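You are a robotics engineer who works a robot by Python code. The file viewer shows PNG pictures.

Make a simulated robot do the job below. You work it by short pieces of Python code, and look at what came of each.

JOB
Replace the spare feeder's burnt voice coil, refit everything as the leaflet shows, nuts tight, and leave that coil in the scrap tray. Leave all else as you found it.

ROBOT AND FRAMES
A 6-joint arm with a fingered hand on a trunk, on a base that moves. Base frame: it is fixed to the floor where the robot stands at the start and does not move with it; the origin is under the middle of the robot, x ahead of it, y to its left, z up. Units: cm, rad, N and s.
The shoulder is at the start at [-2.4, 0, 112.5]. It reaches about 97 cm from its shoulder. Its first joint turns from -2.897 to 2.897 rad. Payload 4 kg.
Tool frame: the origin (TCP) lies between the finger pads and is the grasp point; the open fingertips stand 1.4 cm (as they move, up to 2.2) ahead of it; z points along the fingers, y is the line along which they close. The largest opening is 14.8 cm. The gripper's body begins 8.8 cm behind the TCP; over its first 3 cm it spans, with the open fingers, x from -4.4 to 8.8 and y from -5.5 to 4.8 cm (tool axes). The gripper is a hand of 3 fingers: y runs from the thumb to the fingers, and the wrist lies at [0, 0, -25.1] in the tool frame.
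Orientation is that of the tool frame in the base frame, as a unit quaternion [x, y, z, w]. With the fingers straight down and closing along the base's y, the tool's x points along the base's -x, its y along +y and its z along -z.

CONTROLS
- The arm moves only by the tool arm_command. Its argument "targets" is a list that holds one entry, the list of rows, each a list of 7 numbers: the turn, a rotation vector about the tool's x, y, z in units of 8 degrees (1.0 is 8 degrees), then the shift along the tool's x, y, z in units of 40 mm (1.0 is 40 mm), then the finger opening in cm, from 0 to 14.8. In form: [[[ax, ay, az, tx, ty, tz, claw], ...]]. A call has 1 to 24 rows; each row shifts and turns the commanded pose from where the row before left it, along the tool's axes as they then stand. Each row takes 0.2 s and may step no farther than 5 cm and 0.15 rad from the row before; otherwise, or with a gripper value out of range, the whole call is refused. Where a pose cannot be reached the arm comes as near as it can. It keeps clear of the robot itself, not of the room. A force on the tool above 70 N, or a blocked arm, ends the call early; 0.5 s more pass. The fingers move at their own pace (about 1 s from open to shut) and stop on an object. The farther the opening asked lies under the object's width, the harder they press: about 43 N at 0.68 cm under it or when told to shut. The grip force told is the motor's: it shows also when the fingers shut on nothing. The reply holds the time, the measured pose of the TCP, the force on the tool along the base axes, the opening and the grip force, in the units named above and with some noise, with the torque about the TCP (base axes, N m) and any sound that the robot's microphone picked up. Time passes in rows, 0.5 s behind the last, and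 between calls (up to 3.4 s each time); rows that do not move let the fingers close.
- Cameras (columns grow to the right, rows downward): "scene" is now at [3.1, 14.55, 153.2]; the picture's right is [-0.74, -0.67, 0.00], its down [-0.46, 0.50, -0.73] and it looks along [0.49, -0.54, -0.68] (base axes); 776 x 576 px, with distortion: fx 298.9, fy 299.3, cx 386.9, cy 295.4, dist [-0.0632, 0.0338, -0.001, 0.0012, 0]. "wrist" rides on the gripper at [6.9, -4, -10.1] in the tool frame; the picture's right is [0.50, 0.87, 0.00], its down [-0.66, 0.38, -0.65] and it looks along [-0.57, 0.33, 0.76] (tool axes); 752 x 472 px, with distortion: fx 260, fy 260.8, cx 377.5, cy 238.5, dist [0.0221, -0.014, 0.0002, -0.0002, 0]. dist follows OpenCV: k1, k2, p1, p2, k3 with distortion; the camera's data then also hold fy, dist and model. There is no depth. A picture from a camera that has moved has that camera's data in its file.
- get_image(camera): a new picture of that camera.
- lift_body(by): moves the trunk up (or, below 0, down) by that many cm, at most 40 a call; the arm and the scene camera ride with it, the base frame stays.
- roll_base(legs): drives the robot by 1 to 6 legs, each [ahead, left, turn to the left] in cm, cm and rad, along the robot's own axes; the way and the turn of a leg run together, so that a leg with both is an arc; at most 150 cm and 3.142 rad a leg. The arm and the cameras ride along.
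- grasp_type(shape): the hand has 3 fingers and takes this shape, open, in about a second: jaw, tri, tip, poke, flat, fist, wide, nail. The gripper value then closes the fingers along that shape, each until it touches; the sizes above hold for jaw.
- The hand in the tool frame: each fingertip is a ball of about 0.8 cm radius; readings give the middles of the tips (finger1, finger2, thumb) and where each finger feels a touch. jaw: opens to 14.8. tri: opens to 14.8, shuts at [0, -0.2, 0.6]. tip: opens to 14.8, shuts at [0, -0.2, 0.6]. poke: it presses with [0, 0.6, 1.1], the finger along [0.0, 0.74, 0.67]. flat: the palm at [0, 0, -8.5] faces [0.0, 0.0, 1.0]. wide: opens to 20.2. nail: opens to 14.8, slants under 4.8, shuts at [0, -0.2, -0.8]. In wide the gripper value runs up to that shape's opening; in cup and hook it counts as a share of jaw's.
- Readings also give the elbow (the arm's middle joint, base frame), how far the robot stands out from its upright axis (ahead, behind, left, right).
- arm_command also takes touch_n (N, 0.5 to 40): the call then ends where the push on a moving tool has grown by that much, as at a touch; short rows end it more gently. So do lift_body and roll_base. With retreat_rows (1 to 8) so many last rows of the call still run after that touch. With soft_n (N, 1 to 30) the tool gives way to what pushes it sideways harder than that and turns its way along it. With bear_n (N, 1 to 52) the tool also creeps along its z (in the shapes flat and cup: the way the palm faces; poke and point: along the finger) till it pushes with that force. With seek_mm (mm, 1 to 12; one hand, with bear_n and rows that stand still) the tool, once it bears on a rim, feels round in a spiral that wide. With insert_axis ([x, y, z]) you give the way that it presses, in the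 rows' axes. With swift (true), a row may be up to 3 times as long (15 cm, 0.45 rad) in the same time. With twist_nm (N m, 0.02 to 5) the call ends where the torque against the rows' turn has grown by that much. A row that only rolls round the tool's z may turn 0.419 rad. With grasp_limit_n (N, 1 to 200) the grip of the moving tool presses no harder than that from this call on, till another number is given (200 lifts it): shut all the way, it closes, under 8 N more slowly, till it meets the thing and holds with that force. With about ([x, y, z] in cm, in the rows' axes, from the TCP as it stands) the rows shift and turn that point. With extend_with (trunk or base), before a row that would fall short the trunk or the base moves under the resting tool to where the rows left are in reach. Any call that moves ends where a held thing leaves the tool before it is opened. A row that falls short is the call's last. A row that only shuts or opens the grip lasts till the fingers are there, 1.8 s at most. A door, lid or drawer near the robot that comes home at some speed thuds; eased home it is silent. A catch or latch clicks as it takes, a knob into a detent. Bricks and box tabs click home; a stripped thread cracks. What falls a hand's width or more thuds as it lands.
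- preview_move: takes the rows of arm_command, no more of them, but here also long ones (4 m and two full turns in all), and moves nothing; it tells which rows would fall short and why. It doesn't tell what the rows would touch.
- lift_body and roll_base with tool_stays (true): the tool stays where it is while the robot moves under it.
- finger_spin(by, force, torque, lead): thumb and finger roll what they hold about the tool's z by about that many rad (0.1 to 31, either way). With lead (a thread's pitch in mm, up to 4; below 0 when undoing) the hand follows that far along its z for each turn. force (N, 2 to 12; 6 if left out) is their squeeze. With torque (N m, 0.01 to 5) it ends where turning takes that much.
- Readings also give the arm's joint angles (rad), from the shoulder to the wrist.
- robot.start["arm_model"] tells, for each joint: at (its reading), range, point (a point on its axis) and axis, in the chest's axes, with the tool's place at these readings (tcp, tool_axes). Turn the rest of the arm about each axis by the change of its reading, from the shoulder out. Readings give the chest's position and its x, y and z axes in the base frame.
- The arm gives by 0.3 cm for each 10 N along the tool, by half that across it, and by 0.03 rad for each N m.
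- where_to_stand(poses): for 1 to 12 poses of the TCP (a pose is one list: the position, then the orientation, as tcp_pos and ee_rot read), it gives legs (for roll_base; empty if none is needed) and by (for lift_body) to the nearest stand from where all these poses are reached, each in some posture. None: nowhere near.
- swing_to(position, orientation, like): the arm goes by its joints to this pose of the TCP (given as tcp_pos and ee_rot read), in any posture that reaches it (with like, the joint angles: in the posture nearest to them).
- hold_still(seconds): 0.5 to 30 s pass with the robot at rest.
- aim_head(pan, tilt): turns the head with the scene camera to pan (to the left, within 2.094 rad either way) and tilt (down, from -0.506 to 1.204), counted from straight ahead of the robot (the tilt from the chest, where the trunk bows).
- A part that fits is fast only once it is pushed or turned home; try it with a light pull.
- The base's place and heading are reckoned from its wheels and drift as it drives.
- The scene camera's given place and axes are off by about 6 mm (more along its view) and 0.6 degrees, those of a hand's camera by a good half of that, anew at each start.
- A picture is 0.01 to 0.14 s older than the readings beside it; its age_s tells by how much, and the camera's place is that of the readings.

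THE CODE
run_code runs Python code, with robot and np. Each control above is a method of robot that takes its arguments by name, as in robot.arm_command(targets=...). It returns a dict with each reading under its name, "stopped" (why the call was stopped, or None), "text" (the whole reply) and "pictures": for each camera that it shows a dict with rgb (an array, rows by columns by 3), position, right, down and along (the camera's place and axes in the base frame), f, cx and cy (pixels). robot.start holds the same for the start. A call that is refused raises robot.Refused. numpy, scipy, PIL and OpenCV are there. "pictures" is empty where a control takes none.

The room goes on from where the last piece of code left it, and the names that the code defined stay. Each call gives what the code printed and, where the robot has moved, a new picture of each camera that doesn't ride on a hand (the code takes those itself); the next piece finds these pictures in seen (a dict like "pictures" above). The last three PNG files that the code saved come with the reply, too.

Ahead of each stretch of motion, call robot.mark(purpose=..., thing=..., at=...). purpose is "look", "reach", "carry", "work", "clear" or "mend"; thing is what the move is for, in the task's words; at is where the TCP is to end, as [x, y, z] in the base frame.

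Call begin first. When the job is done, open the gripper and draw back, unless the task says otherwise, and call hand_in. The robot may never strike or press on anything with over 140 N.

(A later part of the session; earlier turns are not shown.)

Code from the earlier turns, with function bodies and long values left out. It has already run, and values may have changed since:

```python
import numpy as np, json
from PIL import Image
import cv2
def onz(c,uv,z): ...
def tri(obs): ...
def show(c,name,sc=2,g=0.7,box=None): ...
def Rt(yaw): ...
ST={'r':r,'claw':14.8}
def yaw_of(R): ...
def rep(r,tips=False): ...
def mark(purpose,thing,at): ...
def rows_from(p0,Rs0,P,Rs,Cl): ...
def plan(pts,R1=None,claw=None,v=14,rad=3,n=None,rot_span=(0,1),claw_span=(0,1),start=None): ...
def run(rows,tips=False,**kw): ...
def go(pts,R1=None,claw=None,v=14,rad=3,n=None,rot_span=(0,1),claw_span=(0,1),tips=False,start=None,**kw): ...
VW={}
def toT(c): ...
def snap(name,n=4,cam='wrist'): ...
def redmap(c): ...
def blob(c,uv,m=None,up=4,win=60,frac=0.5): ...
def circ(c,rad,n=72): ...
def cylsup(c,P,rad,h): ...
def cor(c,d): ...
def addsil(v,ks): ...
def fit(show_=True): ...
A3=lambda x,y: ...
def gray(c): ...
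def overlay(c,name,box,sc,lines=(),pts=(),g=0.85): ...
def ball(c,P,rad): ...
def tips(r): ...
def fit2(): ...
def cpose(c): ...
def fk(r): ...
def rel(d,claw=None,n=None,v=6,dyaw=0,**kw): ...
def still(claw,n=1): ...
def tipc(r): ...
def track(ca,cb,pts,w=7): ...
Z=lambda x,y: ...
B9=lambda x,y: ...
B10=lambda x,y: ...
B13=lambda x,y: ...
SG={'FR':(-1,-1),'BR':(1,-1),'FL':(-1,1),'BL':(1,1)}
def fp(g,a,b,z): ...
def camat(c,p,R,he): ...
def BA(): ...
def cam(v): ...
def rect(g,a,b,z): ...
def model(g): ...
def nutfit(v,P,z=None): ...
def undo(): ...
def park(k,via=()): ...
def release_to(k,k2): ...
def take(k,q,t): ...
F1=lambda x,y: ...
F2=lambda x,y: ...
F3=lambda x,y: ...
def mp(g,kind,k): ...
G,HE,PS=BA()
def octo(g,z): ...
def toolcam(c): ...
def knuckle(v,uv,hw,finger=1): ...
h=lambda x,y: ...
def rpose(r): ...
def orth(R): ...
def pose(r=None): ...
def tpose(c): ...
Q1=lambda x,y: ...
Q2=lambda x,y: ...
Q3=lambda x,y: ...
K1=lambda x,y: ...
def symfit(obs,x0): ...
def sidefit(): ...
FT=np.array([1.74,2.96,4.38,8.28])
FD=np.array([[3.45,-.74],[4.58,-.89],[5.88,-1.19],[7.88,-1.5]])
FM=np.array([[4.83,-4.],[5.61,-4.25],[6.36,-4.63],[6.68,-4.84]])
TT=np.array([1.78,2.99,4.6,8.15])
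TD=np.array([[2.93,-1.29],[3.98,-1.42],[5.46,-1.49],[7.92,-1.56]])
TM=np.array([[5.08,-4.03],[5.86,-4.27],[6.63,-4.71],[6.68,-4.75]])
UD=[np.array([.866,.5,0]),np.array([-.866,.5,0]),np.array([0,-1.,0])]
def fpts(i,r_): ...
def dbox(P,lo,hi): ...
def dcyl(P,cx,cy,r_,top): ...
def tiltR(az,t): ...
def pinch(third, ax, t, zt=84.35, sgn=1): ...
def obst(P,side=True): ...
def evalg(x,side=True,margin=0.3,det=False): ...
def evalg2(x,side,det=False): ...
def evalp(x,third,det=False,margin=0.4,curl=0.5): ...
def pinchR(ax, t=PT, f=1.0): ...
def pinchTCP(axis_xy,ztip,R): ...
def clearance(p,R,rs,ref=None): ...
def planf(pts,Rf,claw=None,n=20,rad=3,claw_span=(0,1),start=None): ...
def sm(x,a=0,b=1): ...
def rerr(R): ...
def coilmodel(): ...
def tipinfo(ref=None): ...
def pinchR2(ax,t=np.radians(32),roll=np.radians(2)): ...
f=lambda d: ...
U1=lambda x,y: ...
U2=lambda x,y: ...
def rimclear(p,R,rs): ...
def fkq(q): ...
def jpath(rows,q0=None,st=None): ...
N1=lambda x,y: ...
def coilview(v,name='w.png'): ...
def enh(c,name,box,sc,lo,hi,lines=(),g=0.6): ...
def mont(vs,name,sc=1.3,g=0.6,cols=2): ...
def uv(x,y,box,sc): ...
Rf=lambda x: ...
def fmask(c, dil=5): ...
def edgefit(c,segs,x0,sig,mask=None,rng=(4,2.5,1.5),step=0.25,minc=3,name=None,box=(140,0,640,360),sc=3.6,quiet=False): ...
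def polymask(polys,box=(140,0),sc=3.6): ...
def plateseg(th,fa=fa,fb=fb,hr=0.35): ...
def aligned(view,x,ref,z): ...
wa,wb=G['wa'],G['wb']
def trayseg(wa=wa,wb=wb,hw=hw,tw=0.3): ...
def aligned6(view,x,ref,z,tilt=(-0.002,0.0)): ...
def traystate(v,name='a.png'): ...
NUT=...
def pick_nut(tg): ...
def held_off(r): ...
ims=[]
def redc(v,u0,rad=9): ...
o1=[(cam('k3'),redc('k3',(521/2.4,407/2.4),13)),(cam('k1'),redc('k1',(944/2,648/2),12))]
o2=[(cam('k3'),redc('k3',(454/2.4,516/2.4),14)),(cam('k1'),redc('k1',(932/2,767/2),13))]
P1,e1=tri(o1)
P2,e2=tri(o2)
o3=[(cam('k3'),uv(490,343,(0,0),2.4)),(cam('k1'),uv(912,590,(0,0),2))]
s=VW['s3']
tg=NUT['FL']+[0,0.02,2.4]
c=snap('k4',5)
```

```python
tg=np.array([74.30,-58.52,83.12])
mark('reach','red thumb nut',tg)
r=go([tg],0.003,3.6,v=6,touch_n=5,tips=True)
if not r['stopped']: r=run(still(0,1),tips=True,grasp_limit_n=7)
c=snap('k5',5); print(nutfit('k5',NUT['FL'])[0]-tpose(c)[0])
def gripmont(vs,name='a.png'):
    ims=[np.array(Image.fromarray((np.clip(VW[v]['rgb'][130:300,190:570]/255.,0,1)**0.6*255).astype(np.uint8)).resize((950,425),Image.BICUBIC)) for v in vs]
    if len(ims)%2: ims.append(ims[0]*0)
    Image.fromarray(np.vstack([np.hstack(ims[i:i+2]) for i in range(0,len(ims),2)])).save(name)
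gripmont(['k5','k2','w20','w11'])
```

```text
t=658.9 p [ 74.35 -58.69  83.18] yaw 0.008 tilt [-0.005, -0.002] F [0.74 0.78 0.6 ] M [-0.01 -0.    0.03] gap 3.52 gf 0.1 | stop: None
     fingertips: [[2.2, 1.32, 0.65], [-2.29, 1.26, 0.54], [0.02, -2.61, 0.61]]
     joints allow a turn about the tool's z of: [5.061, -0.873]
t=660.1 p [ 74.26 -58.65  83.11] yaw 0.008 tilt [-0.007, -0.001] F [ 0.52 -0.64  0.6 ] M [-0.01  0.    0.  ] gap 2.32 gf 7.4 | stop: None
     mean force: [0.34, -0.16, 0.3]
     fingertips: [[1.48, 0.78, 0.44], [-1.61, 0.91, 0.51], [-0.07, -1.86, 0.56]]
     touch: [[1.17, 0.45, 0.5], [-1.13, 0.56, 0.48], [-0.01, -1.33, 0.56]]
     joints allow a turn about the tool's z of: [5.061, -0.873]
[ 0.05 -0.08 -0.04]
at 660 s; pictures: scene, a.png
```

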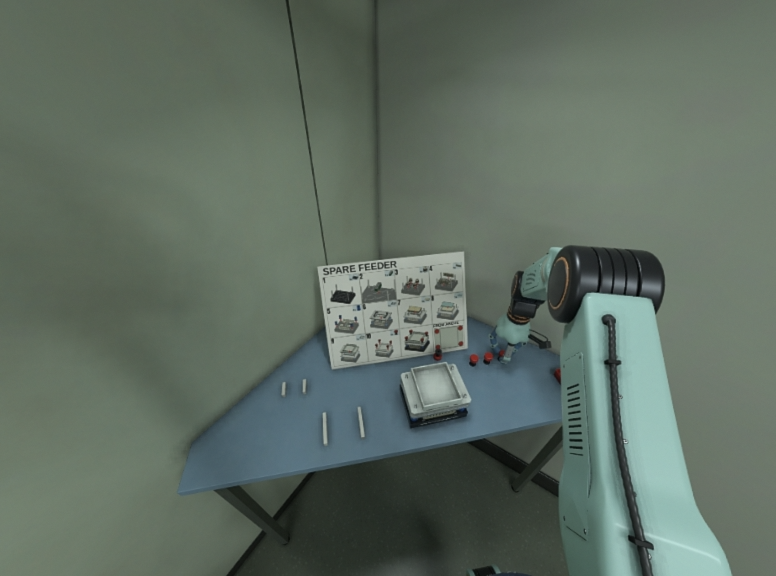

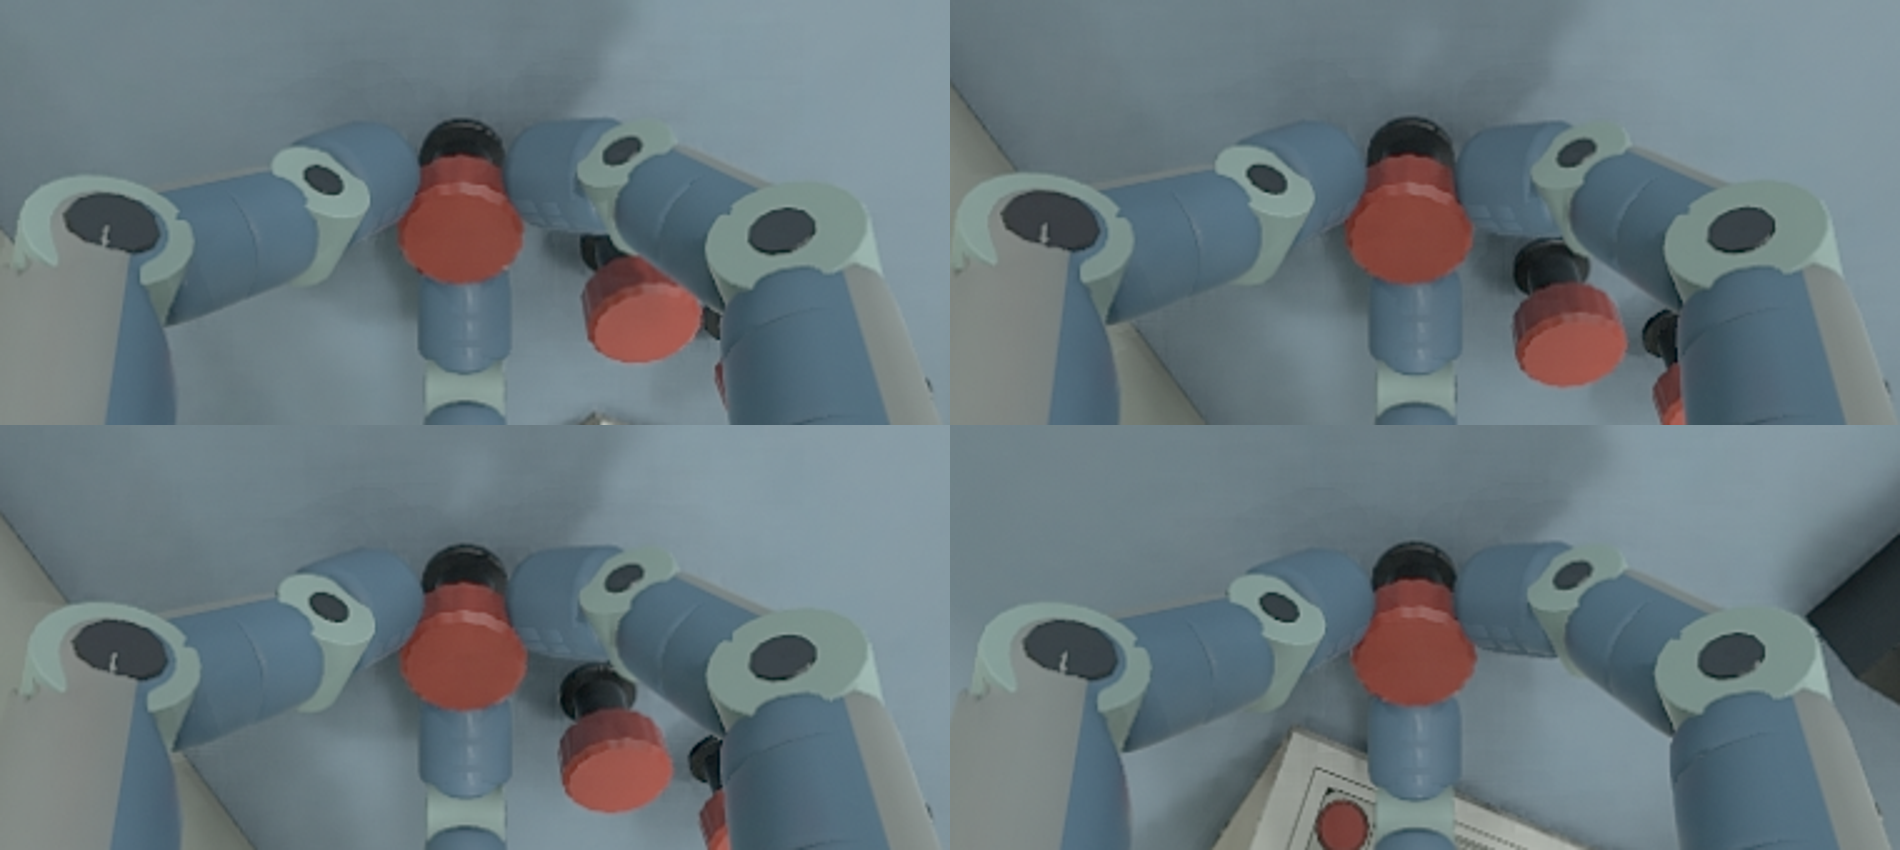

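```python
p,R=pose(); S=mp(G,'s','BL')
mark('carry','red thumb nut',[S[0],S[1],91.4])
r=go([p+[0,0,1.0]],0.005,n=5,tips=True)
c=snap('k6',5); print(nutfit('k6',p+[0,0,1])[0]-tpose(c)[0])
def drift(v0,v1):
    a,b=[cv2.cvtColor(VW[v]['rgb'].astype(np.float32),cv2.COLOR_RGB2GRAY) for v in(v0,v1)]
    out={}
    for nm,(x0,y0,x1,y1) in {'knob':(358,190,394,218),'thumbDIP':(310,194,334,212),'f1DIP':(428,183,448,198),'thumbPIP':(210,204,260,236),'f1PIP':(485,208,520,234)}.items():
        m=cv2.matchTemplate(b[y0-6:y1+6,x0-6:x1+6],a[y0:y1,x0:x1],cv2.TM_CCOEFF_NORMED); j,i=np.unravel_index(m.argmax(),m.shape)
        sub=lambda v,k: k-6+(0.5*(v[k-1]-v[k+1])/(v[k-1]-2*v[k]+v[k+1]) if 0<k<12 else 0)
        out[nm]=(round(float(sub(m[j],i)),2),round(float(sub(m[:,i],j)),2))
    print('drift px',out)
drift('k5','k6'); drift('pre_BL','w20'); drift('w9','w11')
gripmont(['k5','k6'])
```

```text
t=661.4 p [ 74.28 -58.61  84.14] yaw 0.009 tilt [0.005, 0.005] F [ 0.46  0.43 -1.1 ] M [-0.01 -0.03  0.01] gap 2.33 gf 6.8 | stop: None
     fingertips: [[1.48, 0.78, 0.44], [-1.61, 0.91, 0.51], [-0.07, -1.86, 0.56]]
     touch: [[1.12, 0.5, 0.48], [-1.06, 0.6, 0.52], [0.0, -1.29, 0.43]]
     joints allow a turn about the tool's z of: [5.061, -0.873]
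[ 0.03 -0.08 -0.01]
drift px {'knob': (-0.0, 0.07), 'thumbDIP': (0.01, 0.04), 'f1DIP': (0.05, 0.03), 'thumbPIP': (0.0, -0.0), 'f1PIP': (0.06, 0.0)}
drift px {'knob': (-0.02, 0.14), 'thumbDIP': (0.07, -0.02), 'f1DIP': (0.07, 0.07), 'thumbPIP': (0.09, -0.01), 'f1PIP': (0.03, 0.04)}
drift px {'knob': (0.31, 0.13), 'thumbDIP': (0.16, 0.1), 'f1DIP': (-0.09, 0.56), 'thumbPIP': (0.31, 0.0), 'f1PIP': (0.26, 0.38)}
at 661 s; pictures: scene, a.png
```

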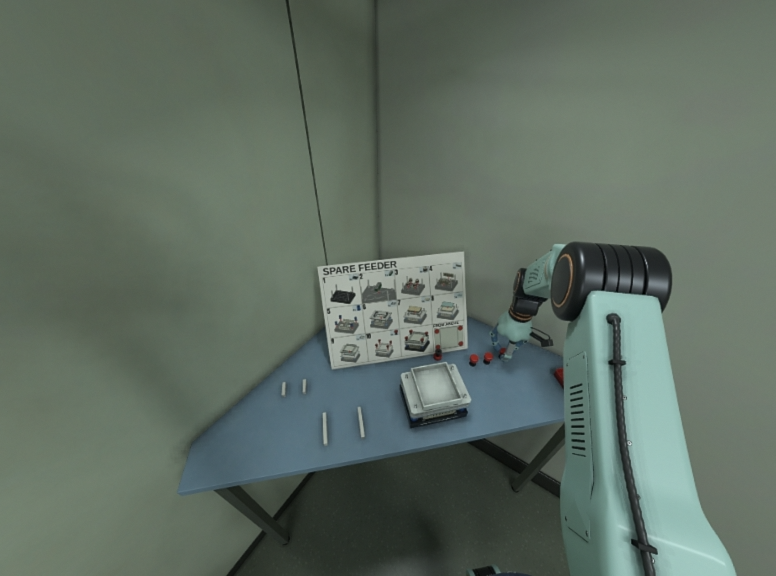

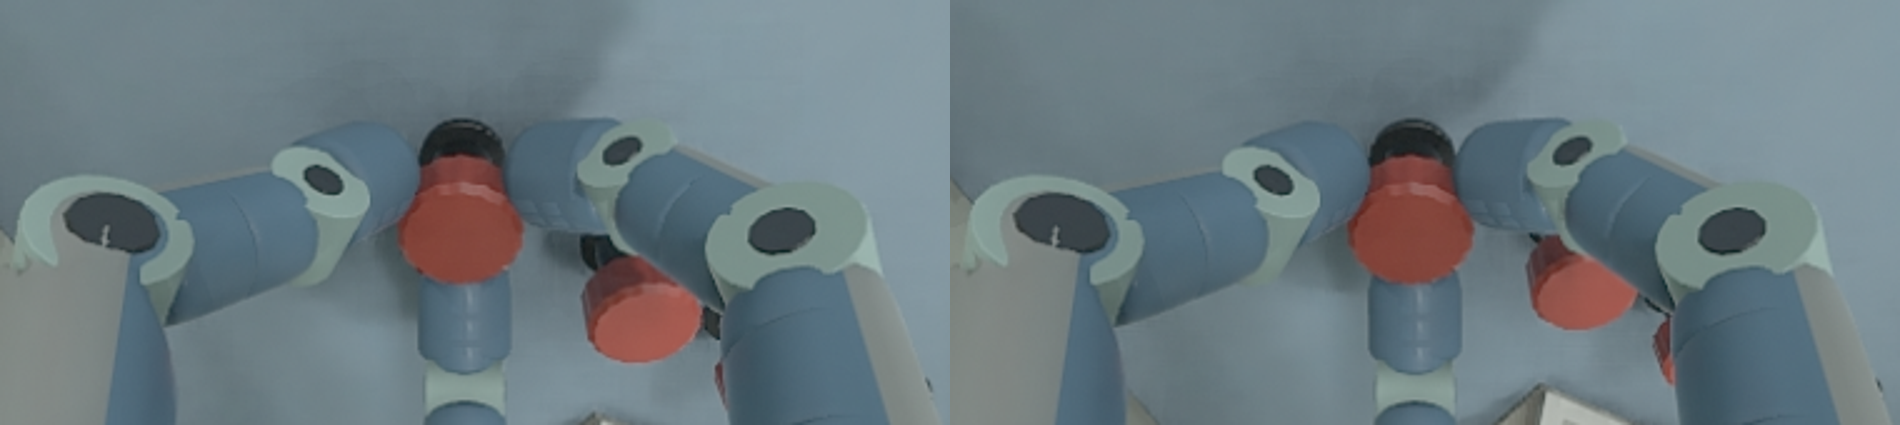

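```python
p,R=pose()
tg=np.array([S[0]-0.04,S[1]+0.08,93.0])
r=go([[p[0],p[1],89.5],[68.6,-45.5,94.2],[68.2,-31,94.2],[tg[0],tg[1],94.0],tg],0.004,v=10.5,rad=4,tips=True)
c=snap('k7',6); drift('k6','k7')
def footview(v,k,name='a.png',off=(0.04,-0.08,-0.03)):
    p,R=tpose(VW[v]); top=p+np.array(off)
    overlay(cam(v),name,(300,110,460,260),9,[circ(mp(G,'s',k),0.25),circ(np.r_[mp(G,'s',k)[:2],87.8],0.35),circ(top-[0,0,3.05],0.9),circ(top-[0,0,0.1],1.24),octo(G,87.8),rect(G,wa,wb,G['zw'])],g=0.6)
footview('k7','BL'); show(c,'b.png',2,0.7)
```

```text
t=665.8 p [ 69.3  -27.32  92.81] yaw 0.001 tilt [-0.0, 0.0] F [-0.11  0.72  0.3 ] M [-0.02  0.01  0.03] gap 2.32 gf 6.3 | stop: None
     fingertips: [[1.48, 0.78, 0.44], [-1.61, 0.91, 0.51], [-0.07, -1.86, 0.56]]
     touch: [[1.14, 0.51, 0.5], [-1.09, 0.65, 0.49], [-0.02, -1.35, 0.45]]
     joints allow a turn about the tool's z of: [4.363, -1.571]
drift px {'knob': (-0.25, -0.06), 'thumbDIP': (-0.02, 0.07), 'f1DIP': (0.12, 0.13), 'thumbPIP': (-0.09, 0.08), 'f1PIP': (0.14, 0.01)}
at 666 s; pictures: scene, a.png, b.png
```

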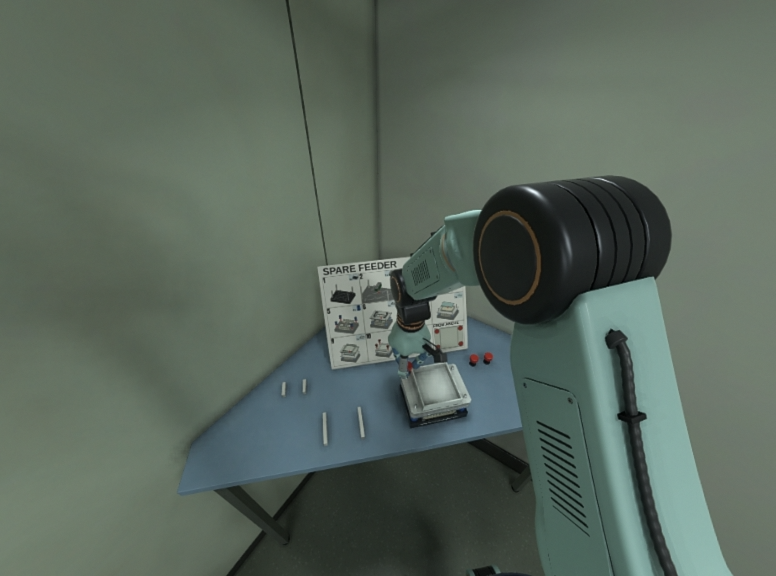

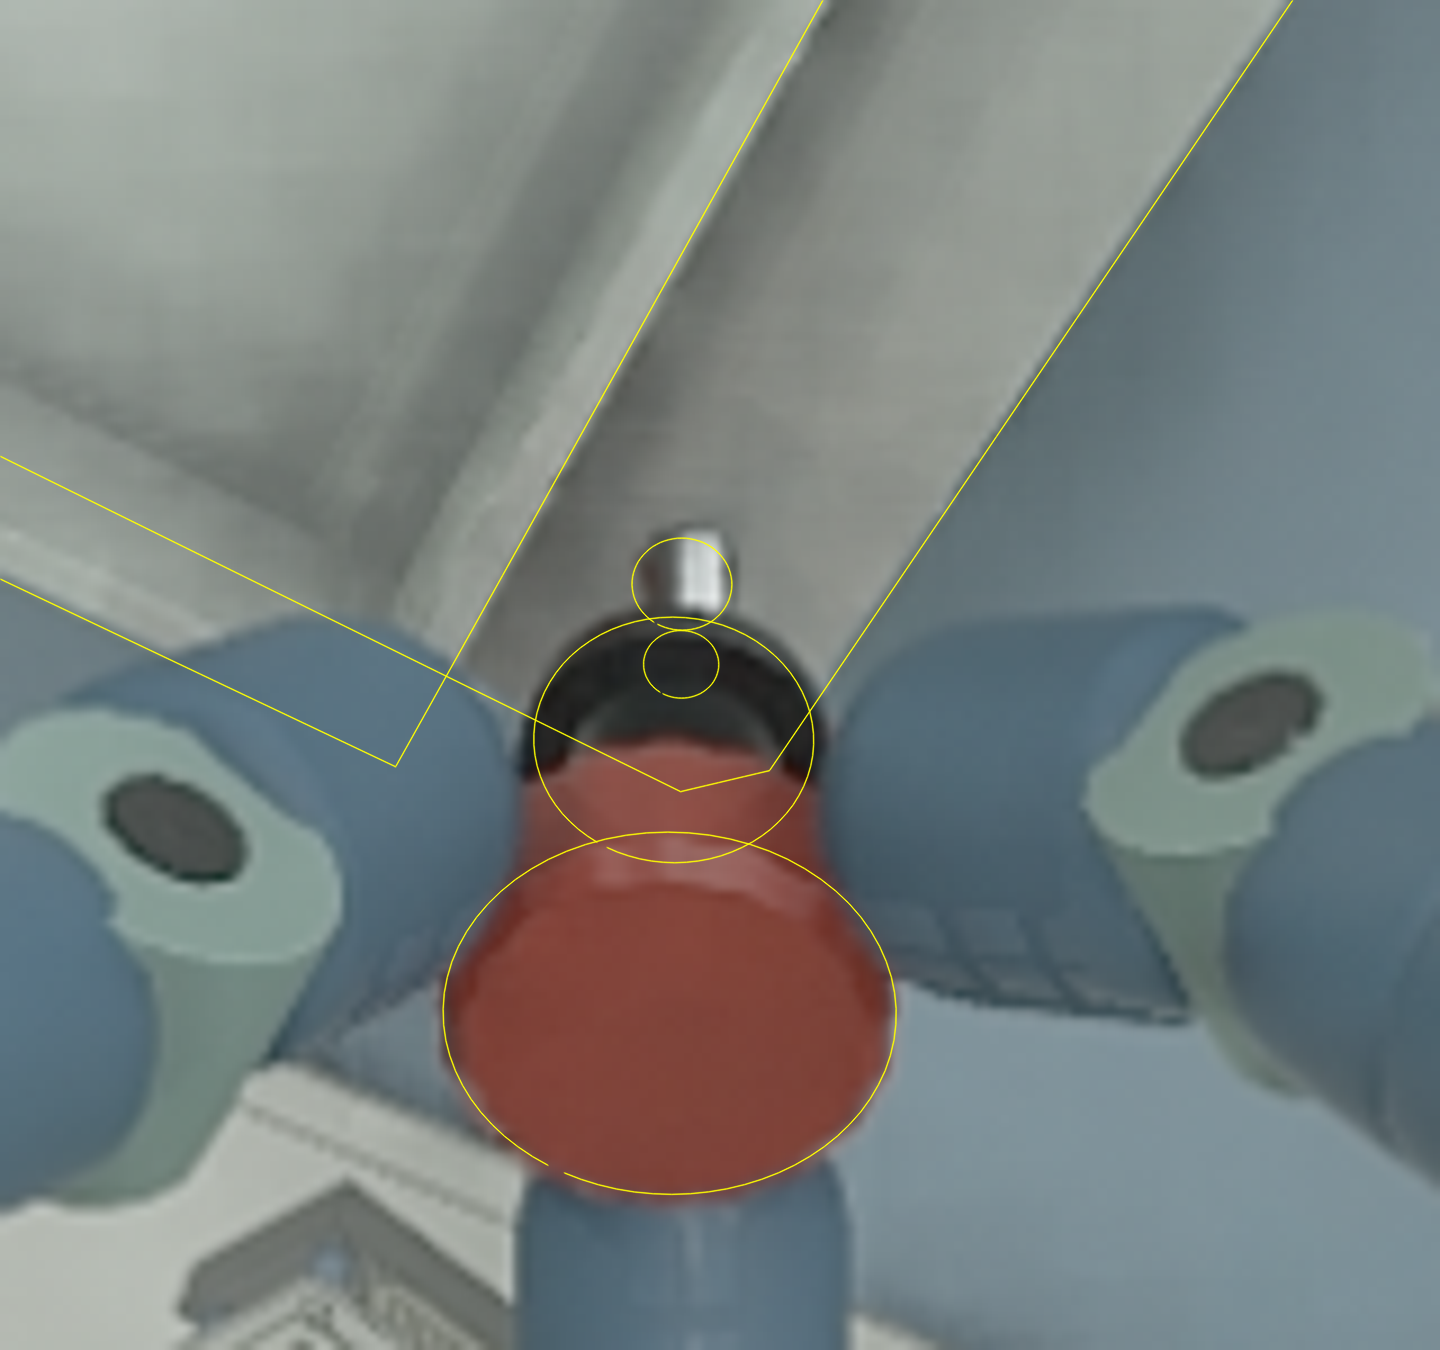

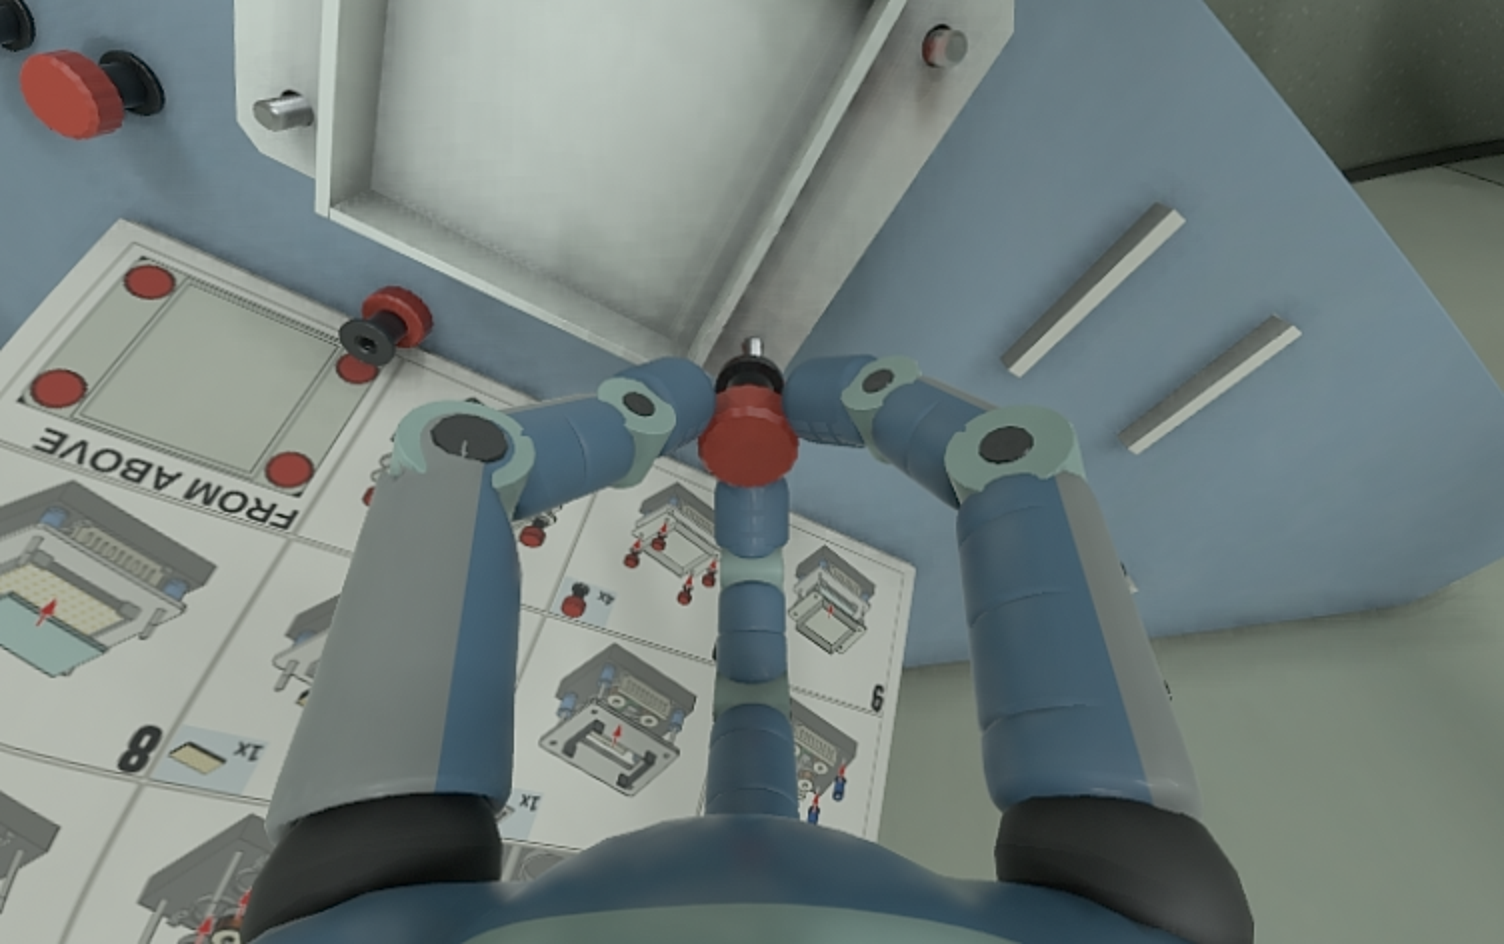

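```python
p,R=pose()
d=np.array([-0.2,-0.05,0])
tg=np.r_[(p+d)[:2],91.1]
r=go([p+d+[0,0,-0.4],tg],0.003,n=9,rad=0.15,touch_n=2,tips=True)
c=snap('k8',6); drift('k7','k8'); footview('k8','BL')
print(nutfit('k8',tpose(c)[0]))
```

```text
t=668.2 p [ 69.16 -27.4   91.2 ] yaw 0.001 tilt [0.0, 0.001] F [0.51 1.77 0.4 ] M [-0.01 -0.02 -0.01] gap 2.35 gf 7.3 | stop: stopped in row 9: the force on the tool changed by as much as was asked; the commanded pose now lies on the row's line, as far along as the tool got
     fingertips: [[1.54, 0.86, 0.46], [-1.61, 0.91, 0.51], [-0.07, -1.86, 0.56]]
     touch: [[1.01, 0.46, 0.43], [-1.14, 0.65, 0.53], [-0.01, -1.27, 0.45]]
     joints allow a turn about the tool's z of: [4.363, -1.571]
     stopped in row 9: the force on the tool changed by as much as was asked; the commanded pose now lies on the row's line, as far along as the tool got
drift px {'knob': (0.33, 0.85), 'thumbDIP': (0.2, 0.16), 'f1DIP': (0.54, 0.19), 'thumbPIP': (0.14, 0.05), 'f1PIP': (0.15, 0.27)}
(array([ 69.26, -27.42,  91.16]), np.float64(0.7862357018487862))
at 668 s; pictures: scene, a.png
```

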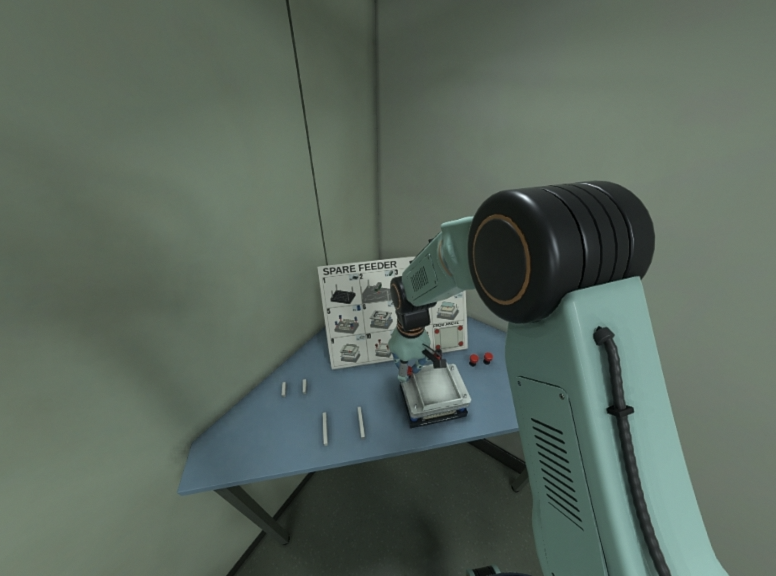

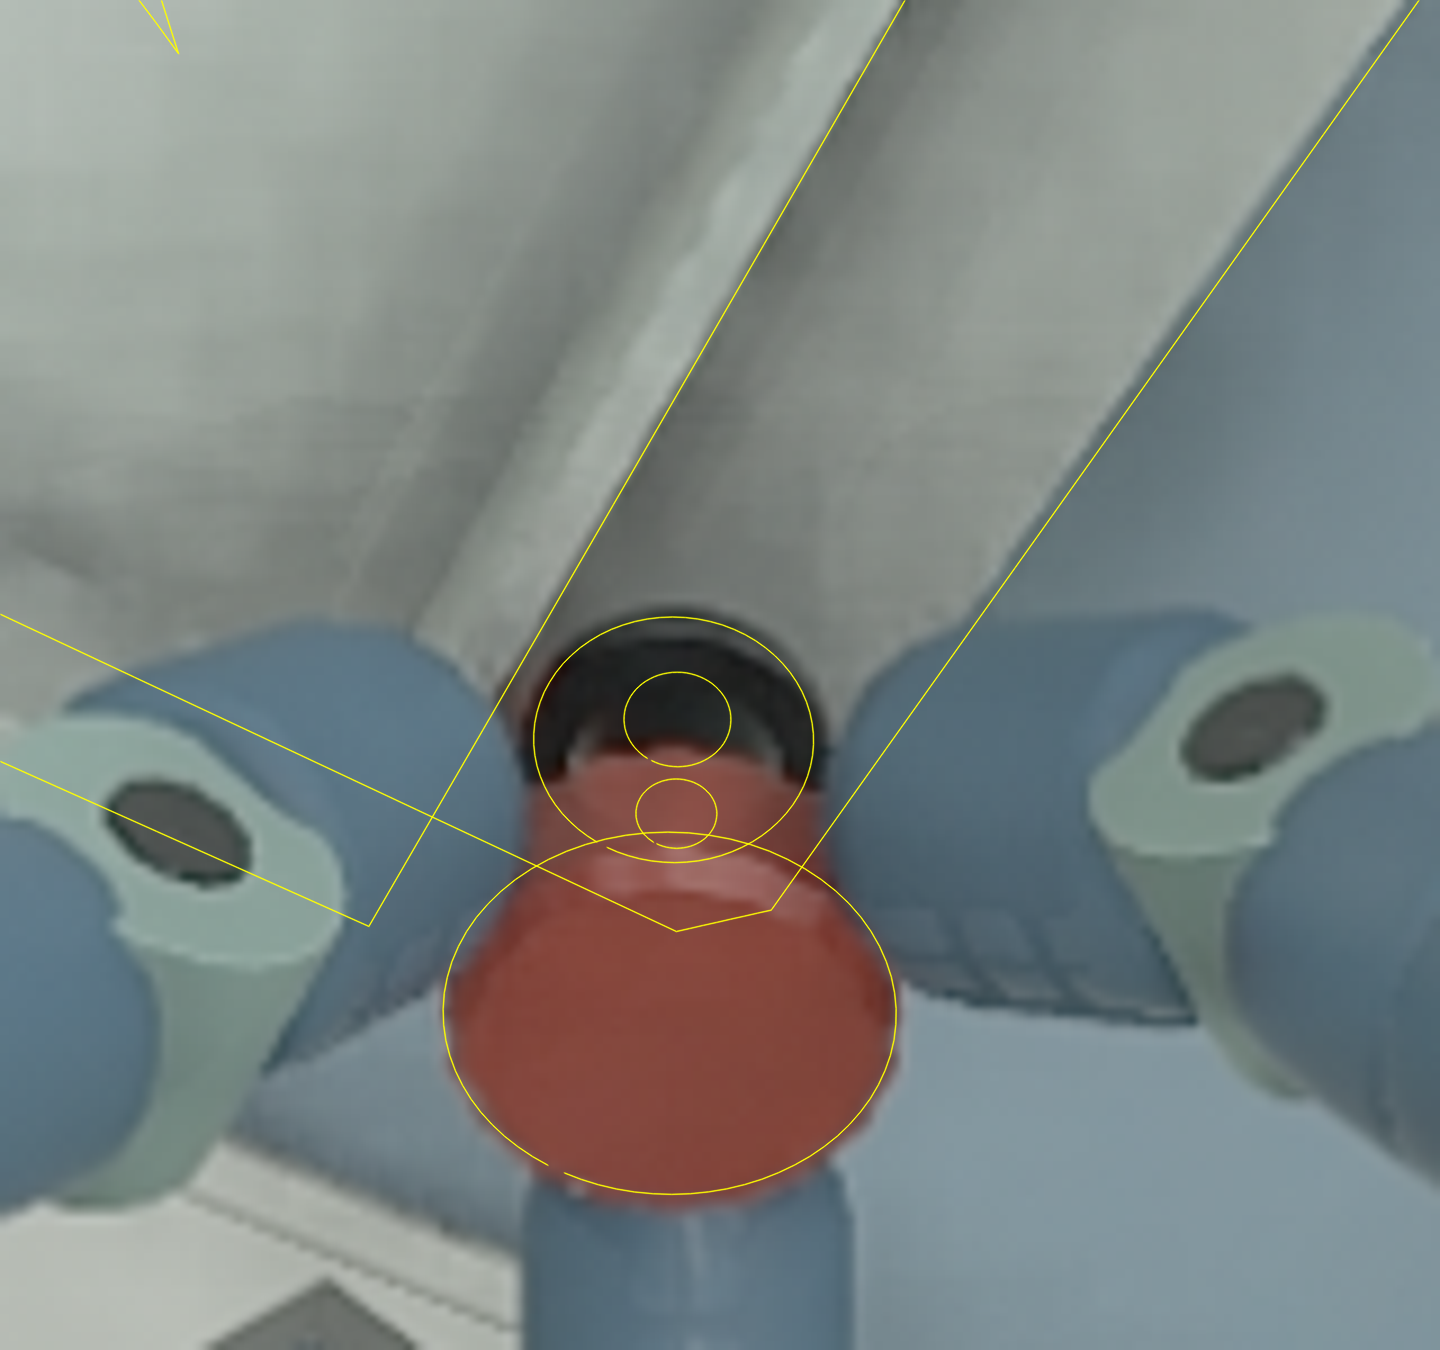

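```python
mark('work','red thumb nut',[S[0],S[1],90.9])
r=rep(robot.finger_spin(by=31,force=7,torque=0.15,lead=0.8),True)
ST['claw']=r['finger_gap']
c=snap('k9',6); print(nutfit('k9',np.r_[S[:2],91.0])); show(c,'a.png',2,0.7)
```

```text
t=743.6 p [ 69.24 -27.45  91.  ] yaw -2.258 tilt [-0.005, -0.028] F [0.19 0.31 0.7 ] M [-0.03  0.02 -0.04] gap 3.39 gf 0.1 | stop: the twist at the wrist rose to the torque asked for
     mean force: [0.24, -0.09, 0.04]
     fingertips: [[2.09, 1.22, 0.57], [-2.12, 1.33, 0.59], [0.08, -2.42, 0.5]]
     fingers rolled: 17.977
     strokes: 9
     stopped: the twist at the wrist rose to the torque asked for
(array([ 69.25, -27.47,  90.93]), np.float64(1.0344251253833676))
at 744 s; pictures: scene, a.png
```

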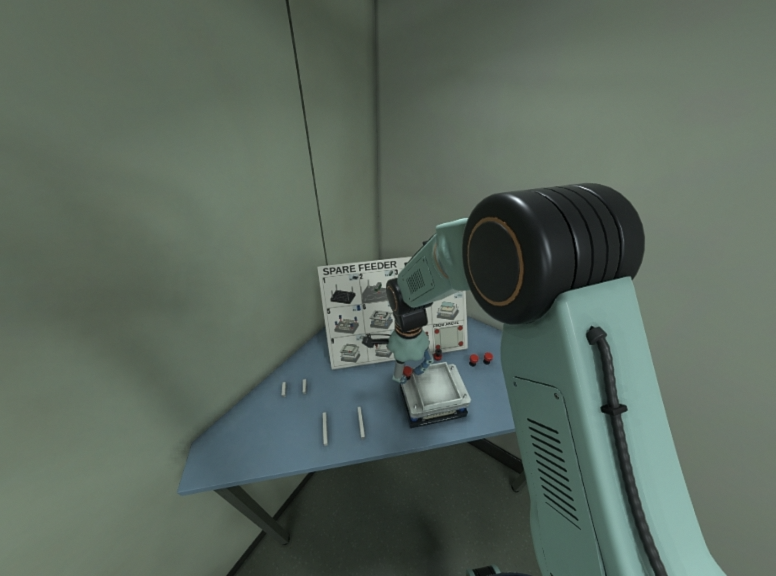

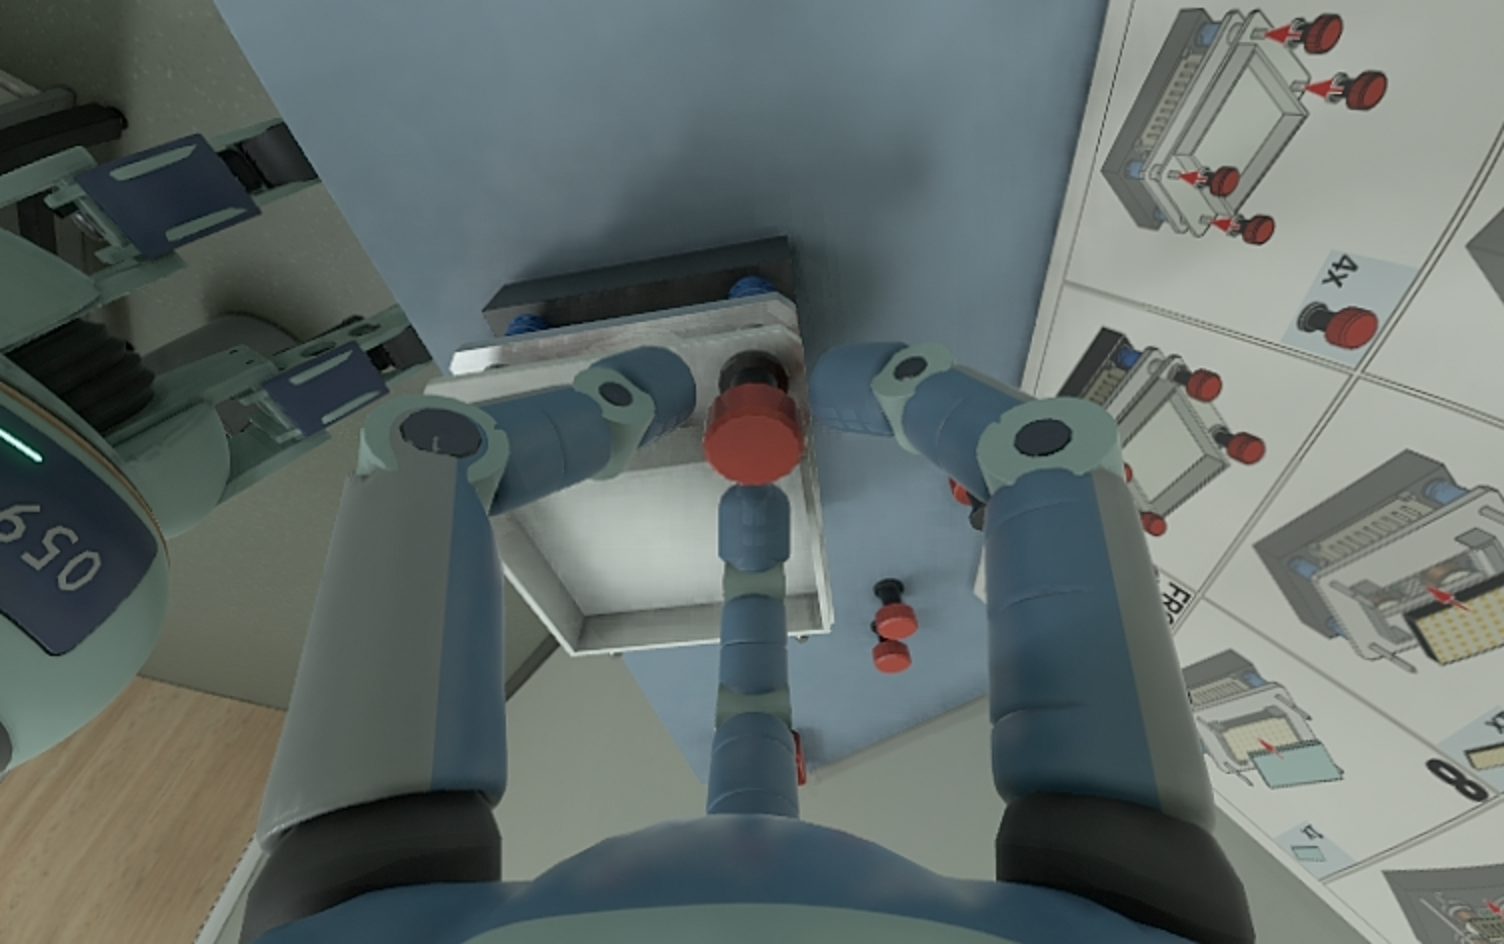

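```python
p,R=pose()
r=go([[69.23,-27.45,91.12]],yaw_of(R),3.4,n=2,grasp_limit_n=200)
r=rep(robot.finger_spin(by=12,force=10,torque=0.25,lead=0.8),True)
ST['claw']=r['finger_gap']
c=snap('k10',6); print(nutfit('k10',np.r_[S[:2],91.0])); show(c,'a.png',2,0.7)
```

```text
t=744.3 p [ 69.25 -27.38  91.19] yaw -2.256 tilt [0.001, -0.007] F [0.2  0.53 0.2 ] M [0.   0.   0.02] gap 3.45 gf 0.1 | stop: None
     joints allow a turn about the tool's z of: [2.094, -3.84]
t=787.6 p [ 68.89 -27.27  90.98] yaw 2.735 tilt [0.006, -0.009] F [0.73 0.33 0.3 ] M [-0.01 -0.04 -0.01] gap 2.91 gf 0.1 | stop: the twist at the wrist rose to the torque asked for
     mean force: [0.06, 0.26, 0.71]
     fingertips: [[2.28, 0.88, 0.51], [-1.2, 1.12, 0.56], [0.01, -1.99, 0.52]]
     touch: [[1.43, 0.57, 0.56], -, -]
     fingers rolled: 7.453
     strokes: 6
     stopped: the twist at the wrist rose to the torque asked for
(array([ 69.42, -27.38,  91.05]), np.float64(0.5848743969864572))
at 788 s; pictures: scene, a.png
```

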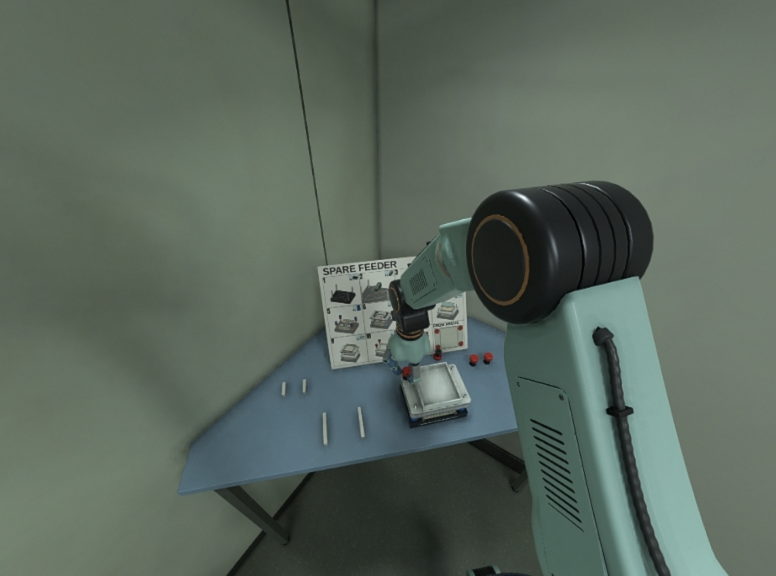

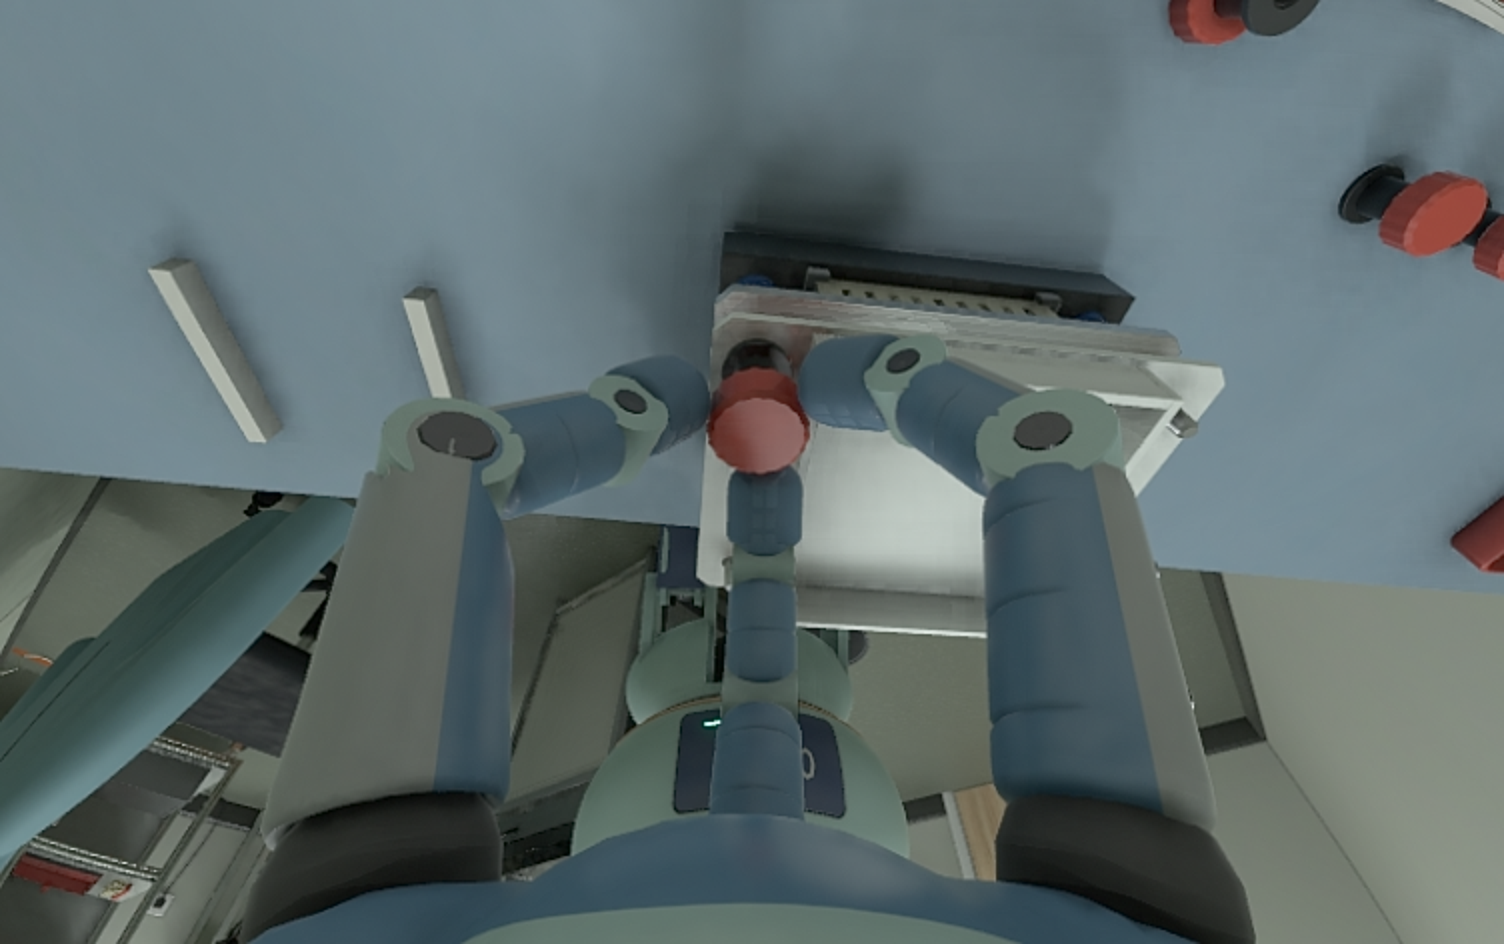

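```python
def feedlines(g=G): return [octo(g,87.8),octo(g,85.77),rect(g,wa,wb,g['zw']),rect(g,g['ba'],g['bb'],g['zb'])]+[circ(mp(g,'s',k),0.25) for k in SG]
overlay(cam('k10'),'a.png',(320,70,752,330),4.2,feedlines()+[circ(mp(G,'n','BL')-[0,0,0.1],1.24),circ(NUT['FR']-[0,0,0.1],1.24)],g=0.6)
overlay(cam('k9'),'b.png',(190,90,490,350),5,feedlines()+[circ(mp(G,'n','BL')-[0,0,0.1],1.24),circ(NUT['FR']-[0,0,0.1],1.24)],g=0.6)
```

```text
at 788 s; pictures: a.png, b.png
```

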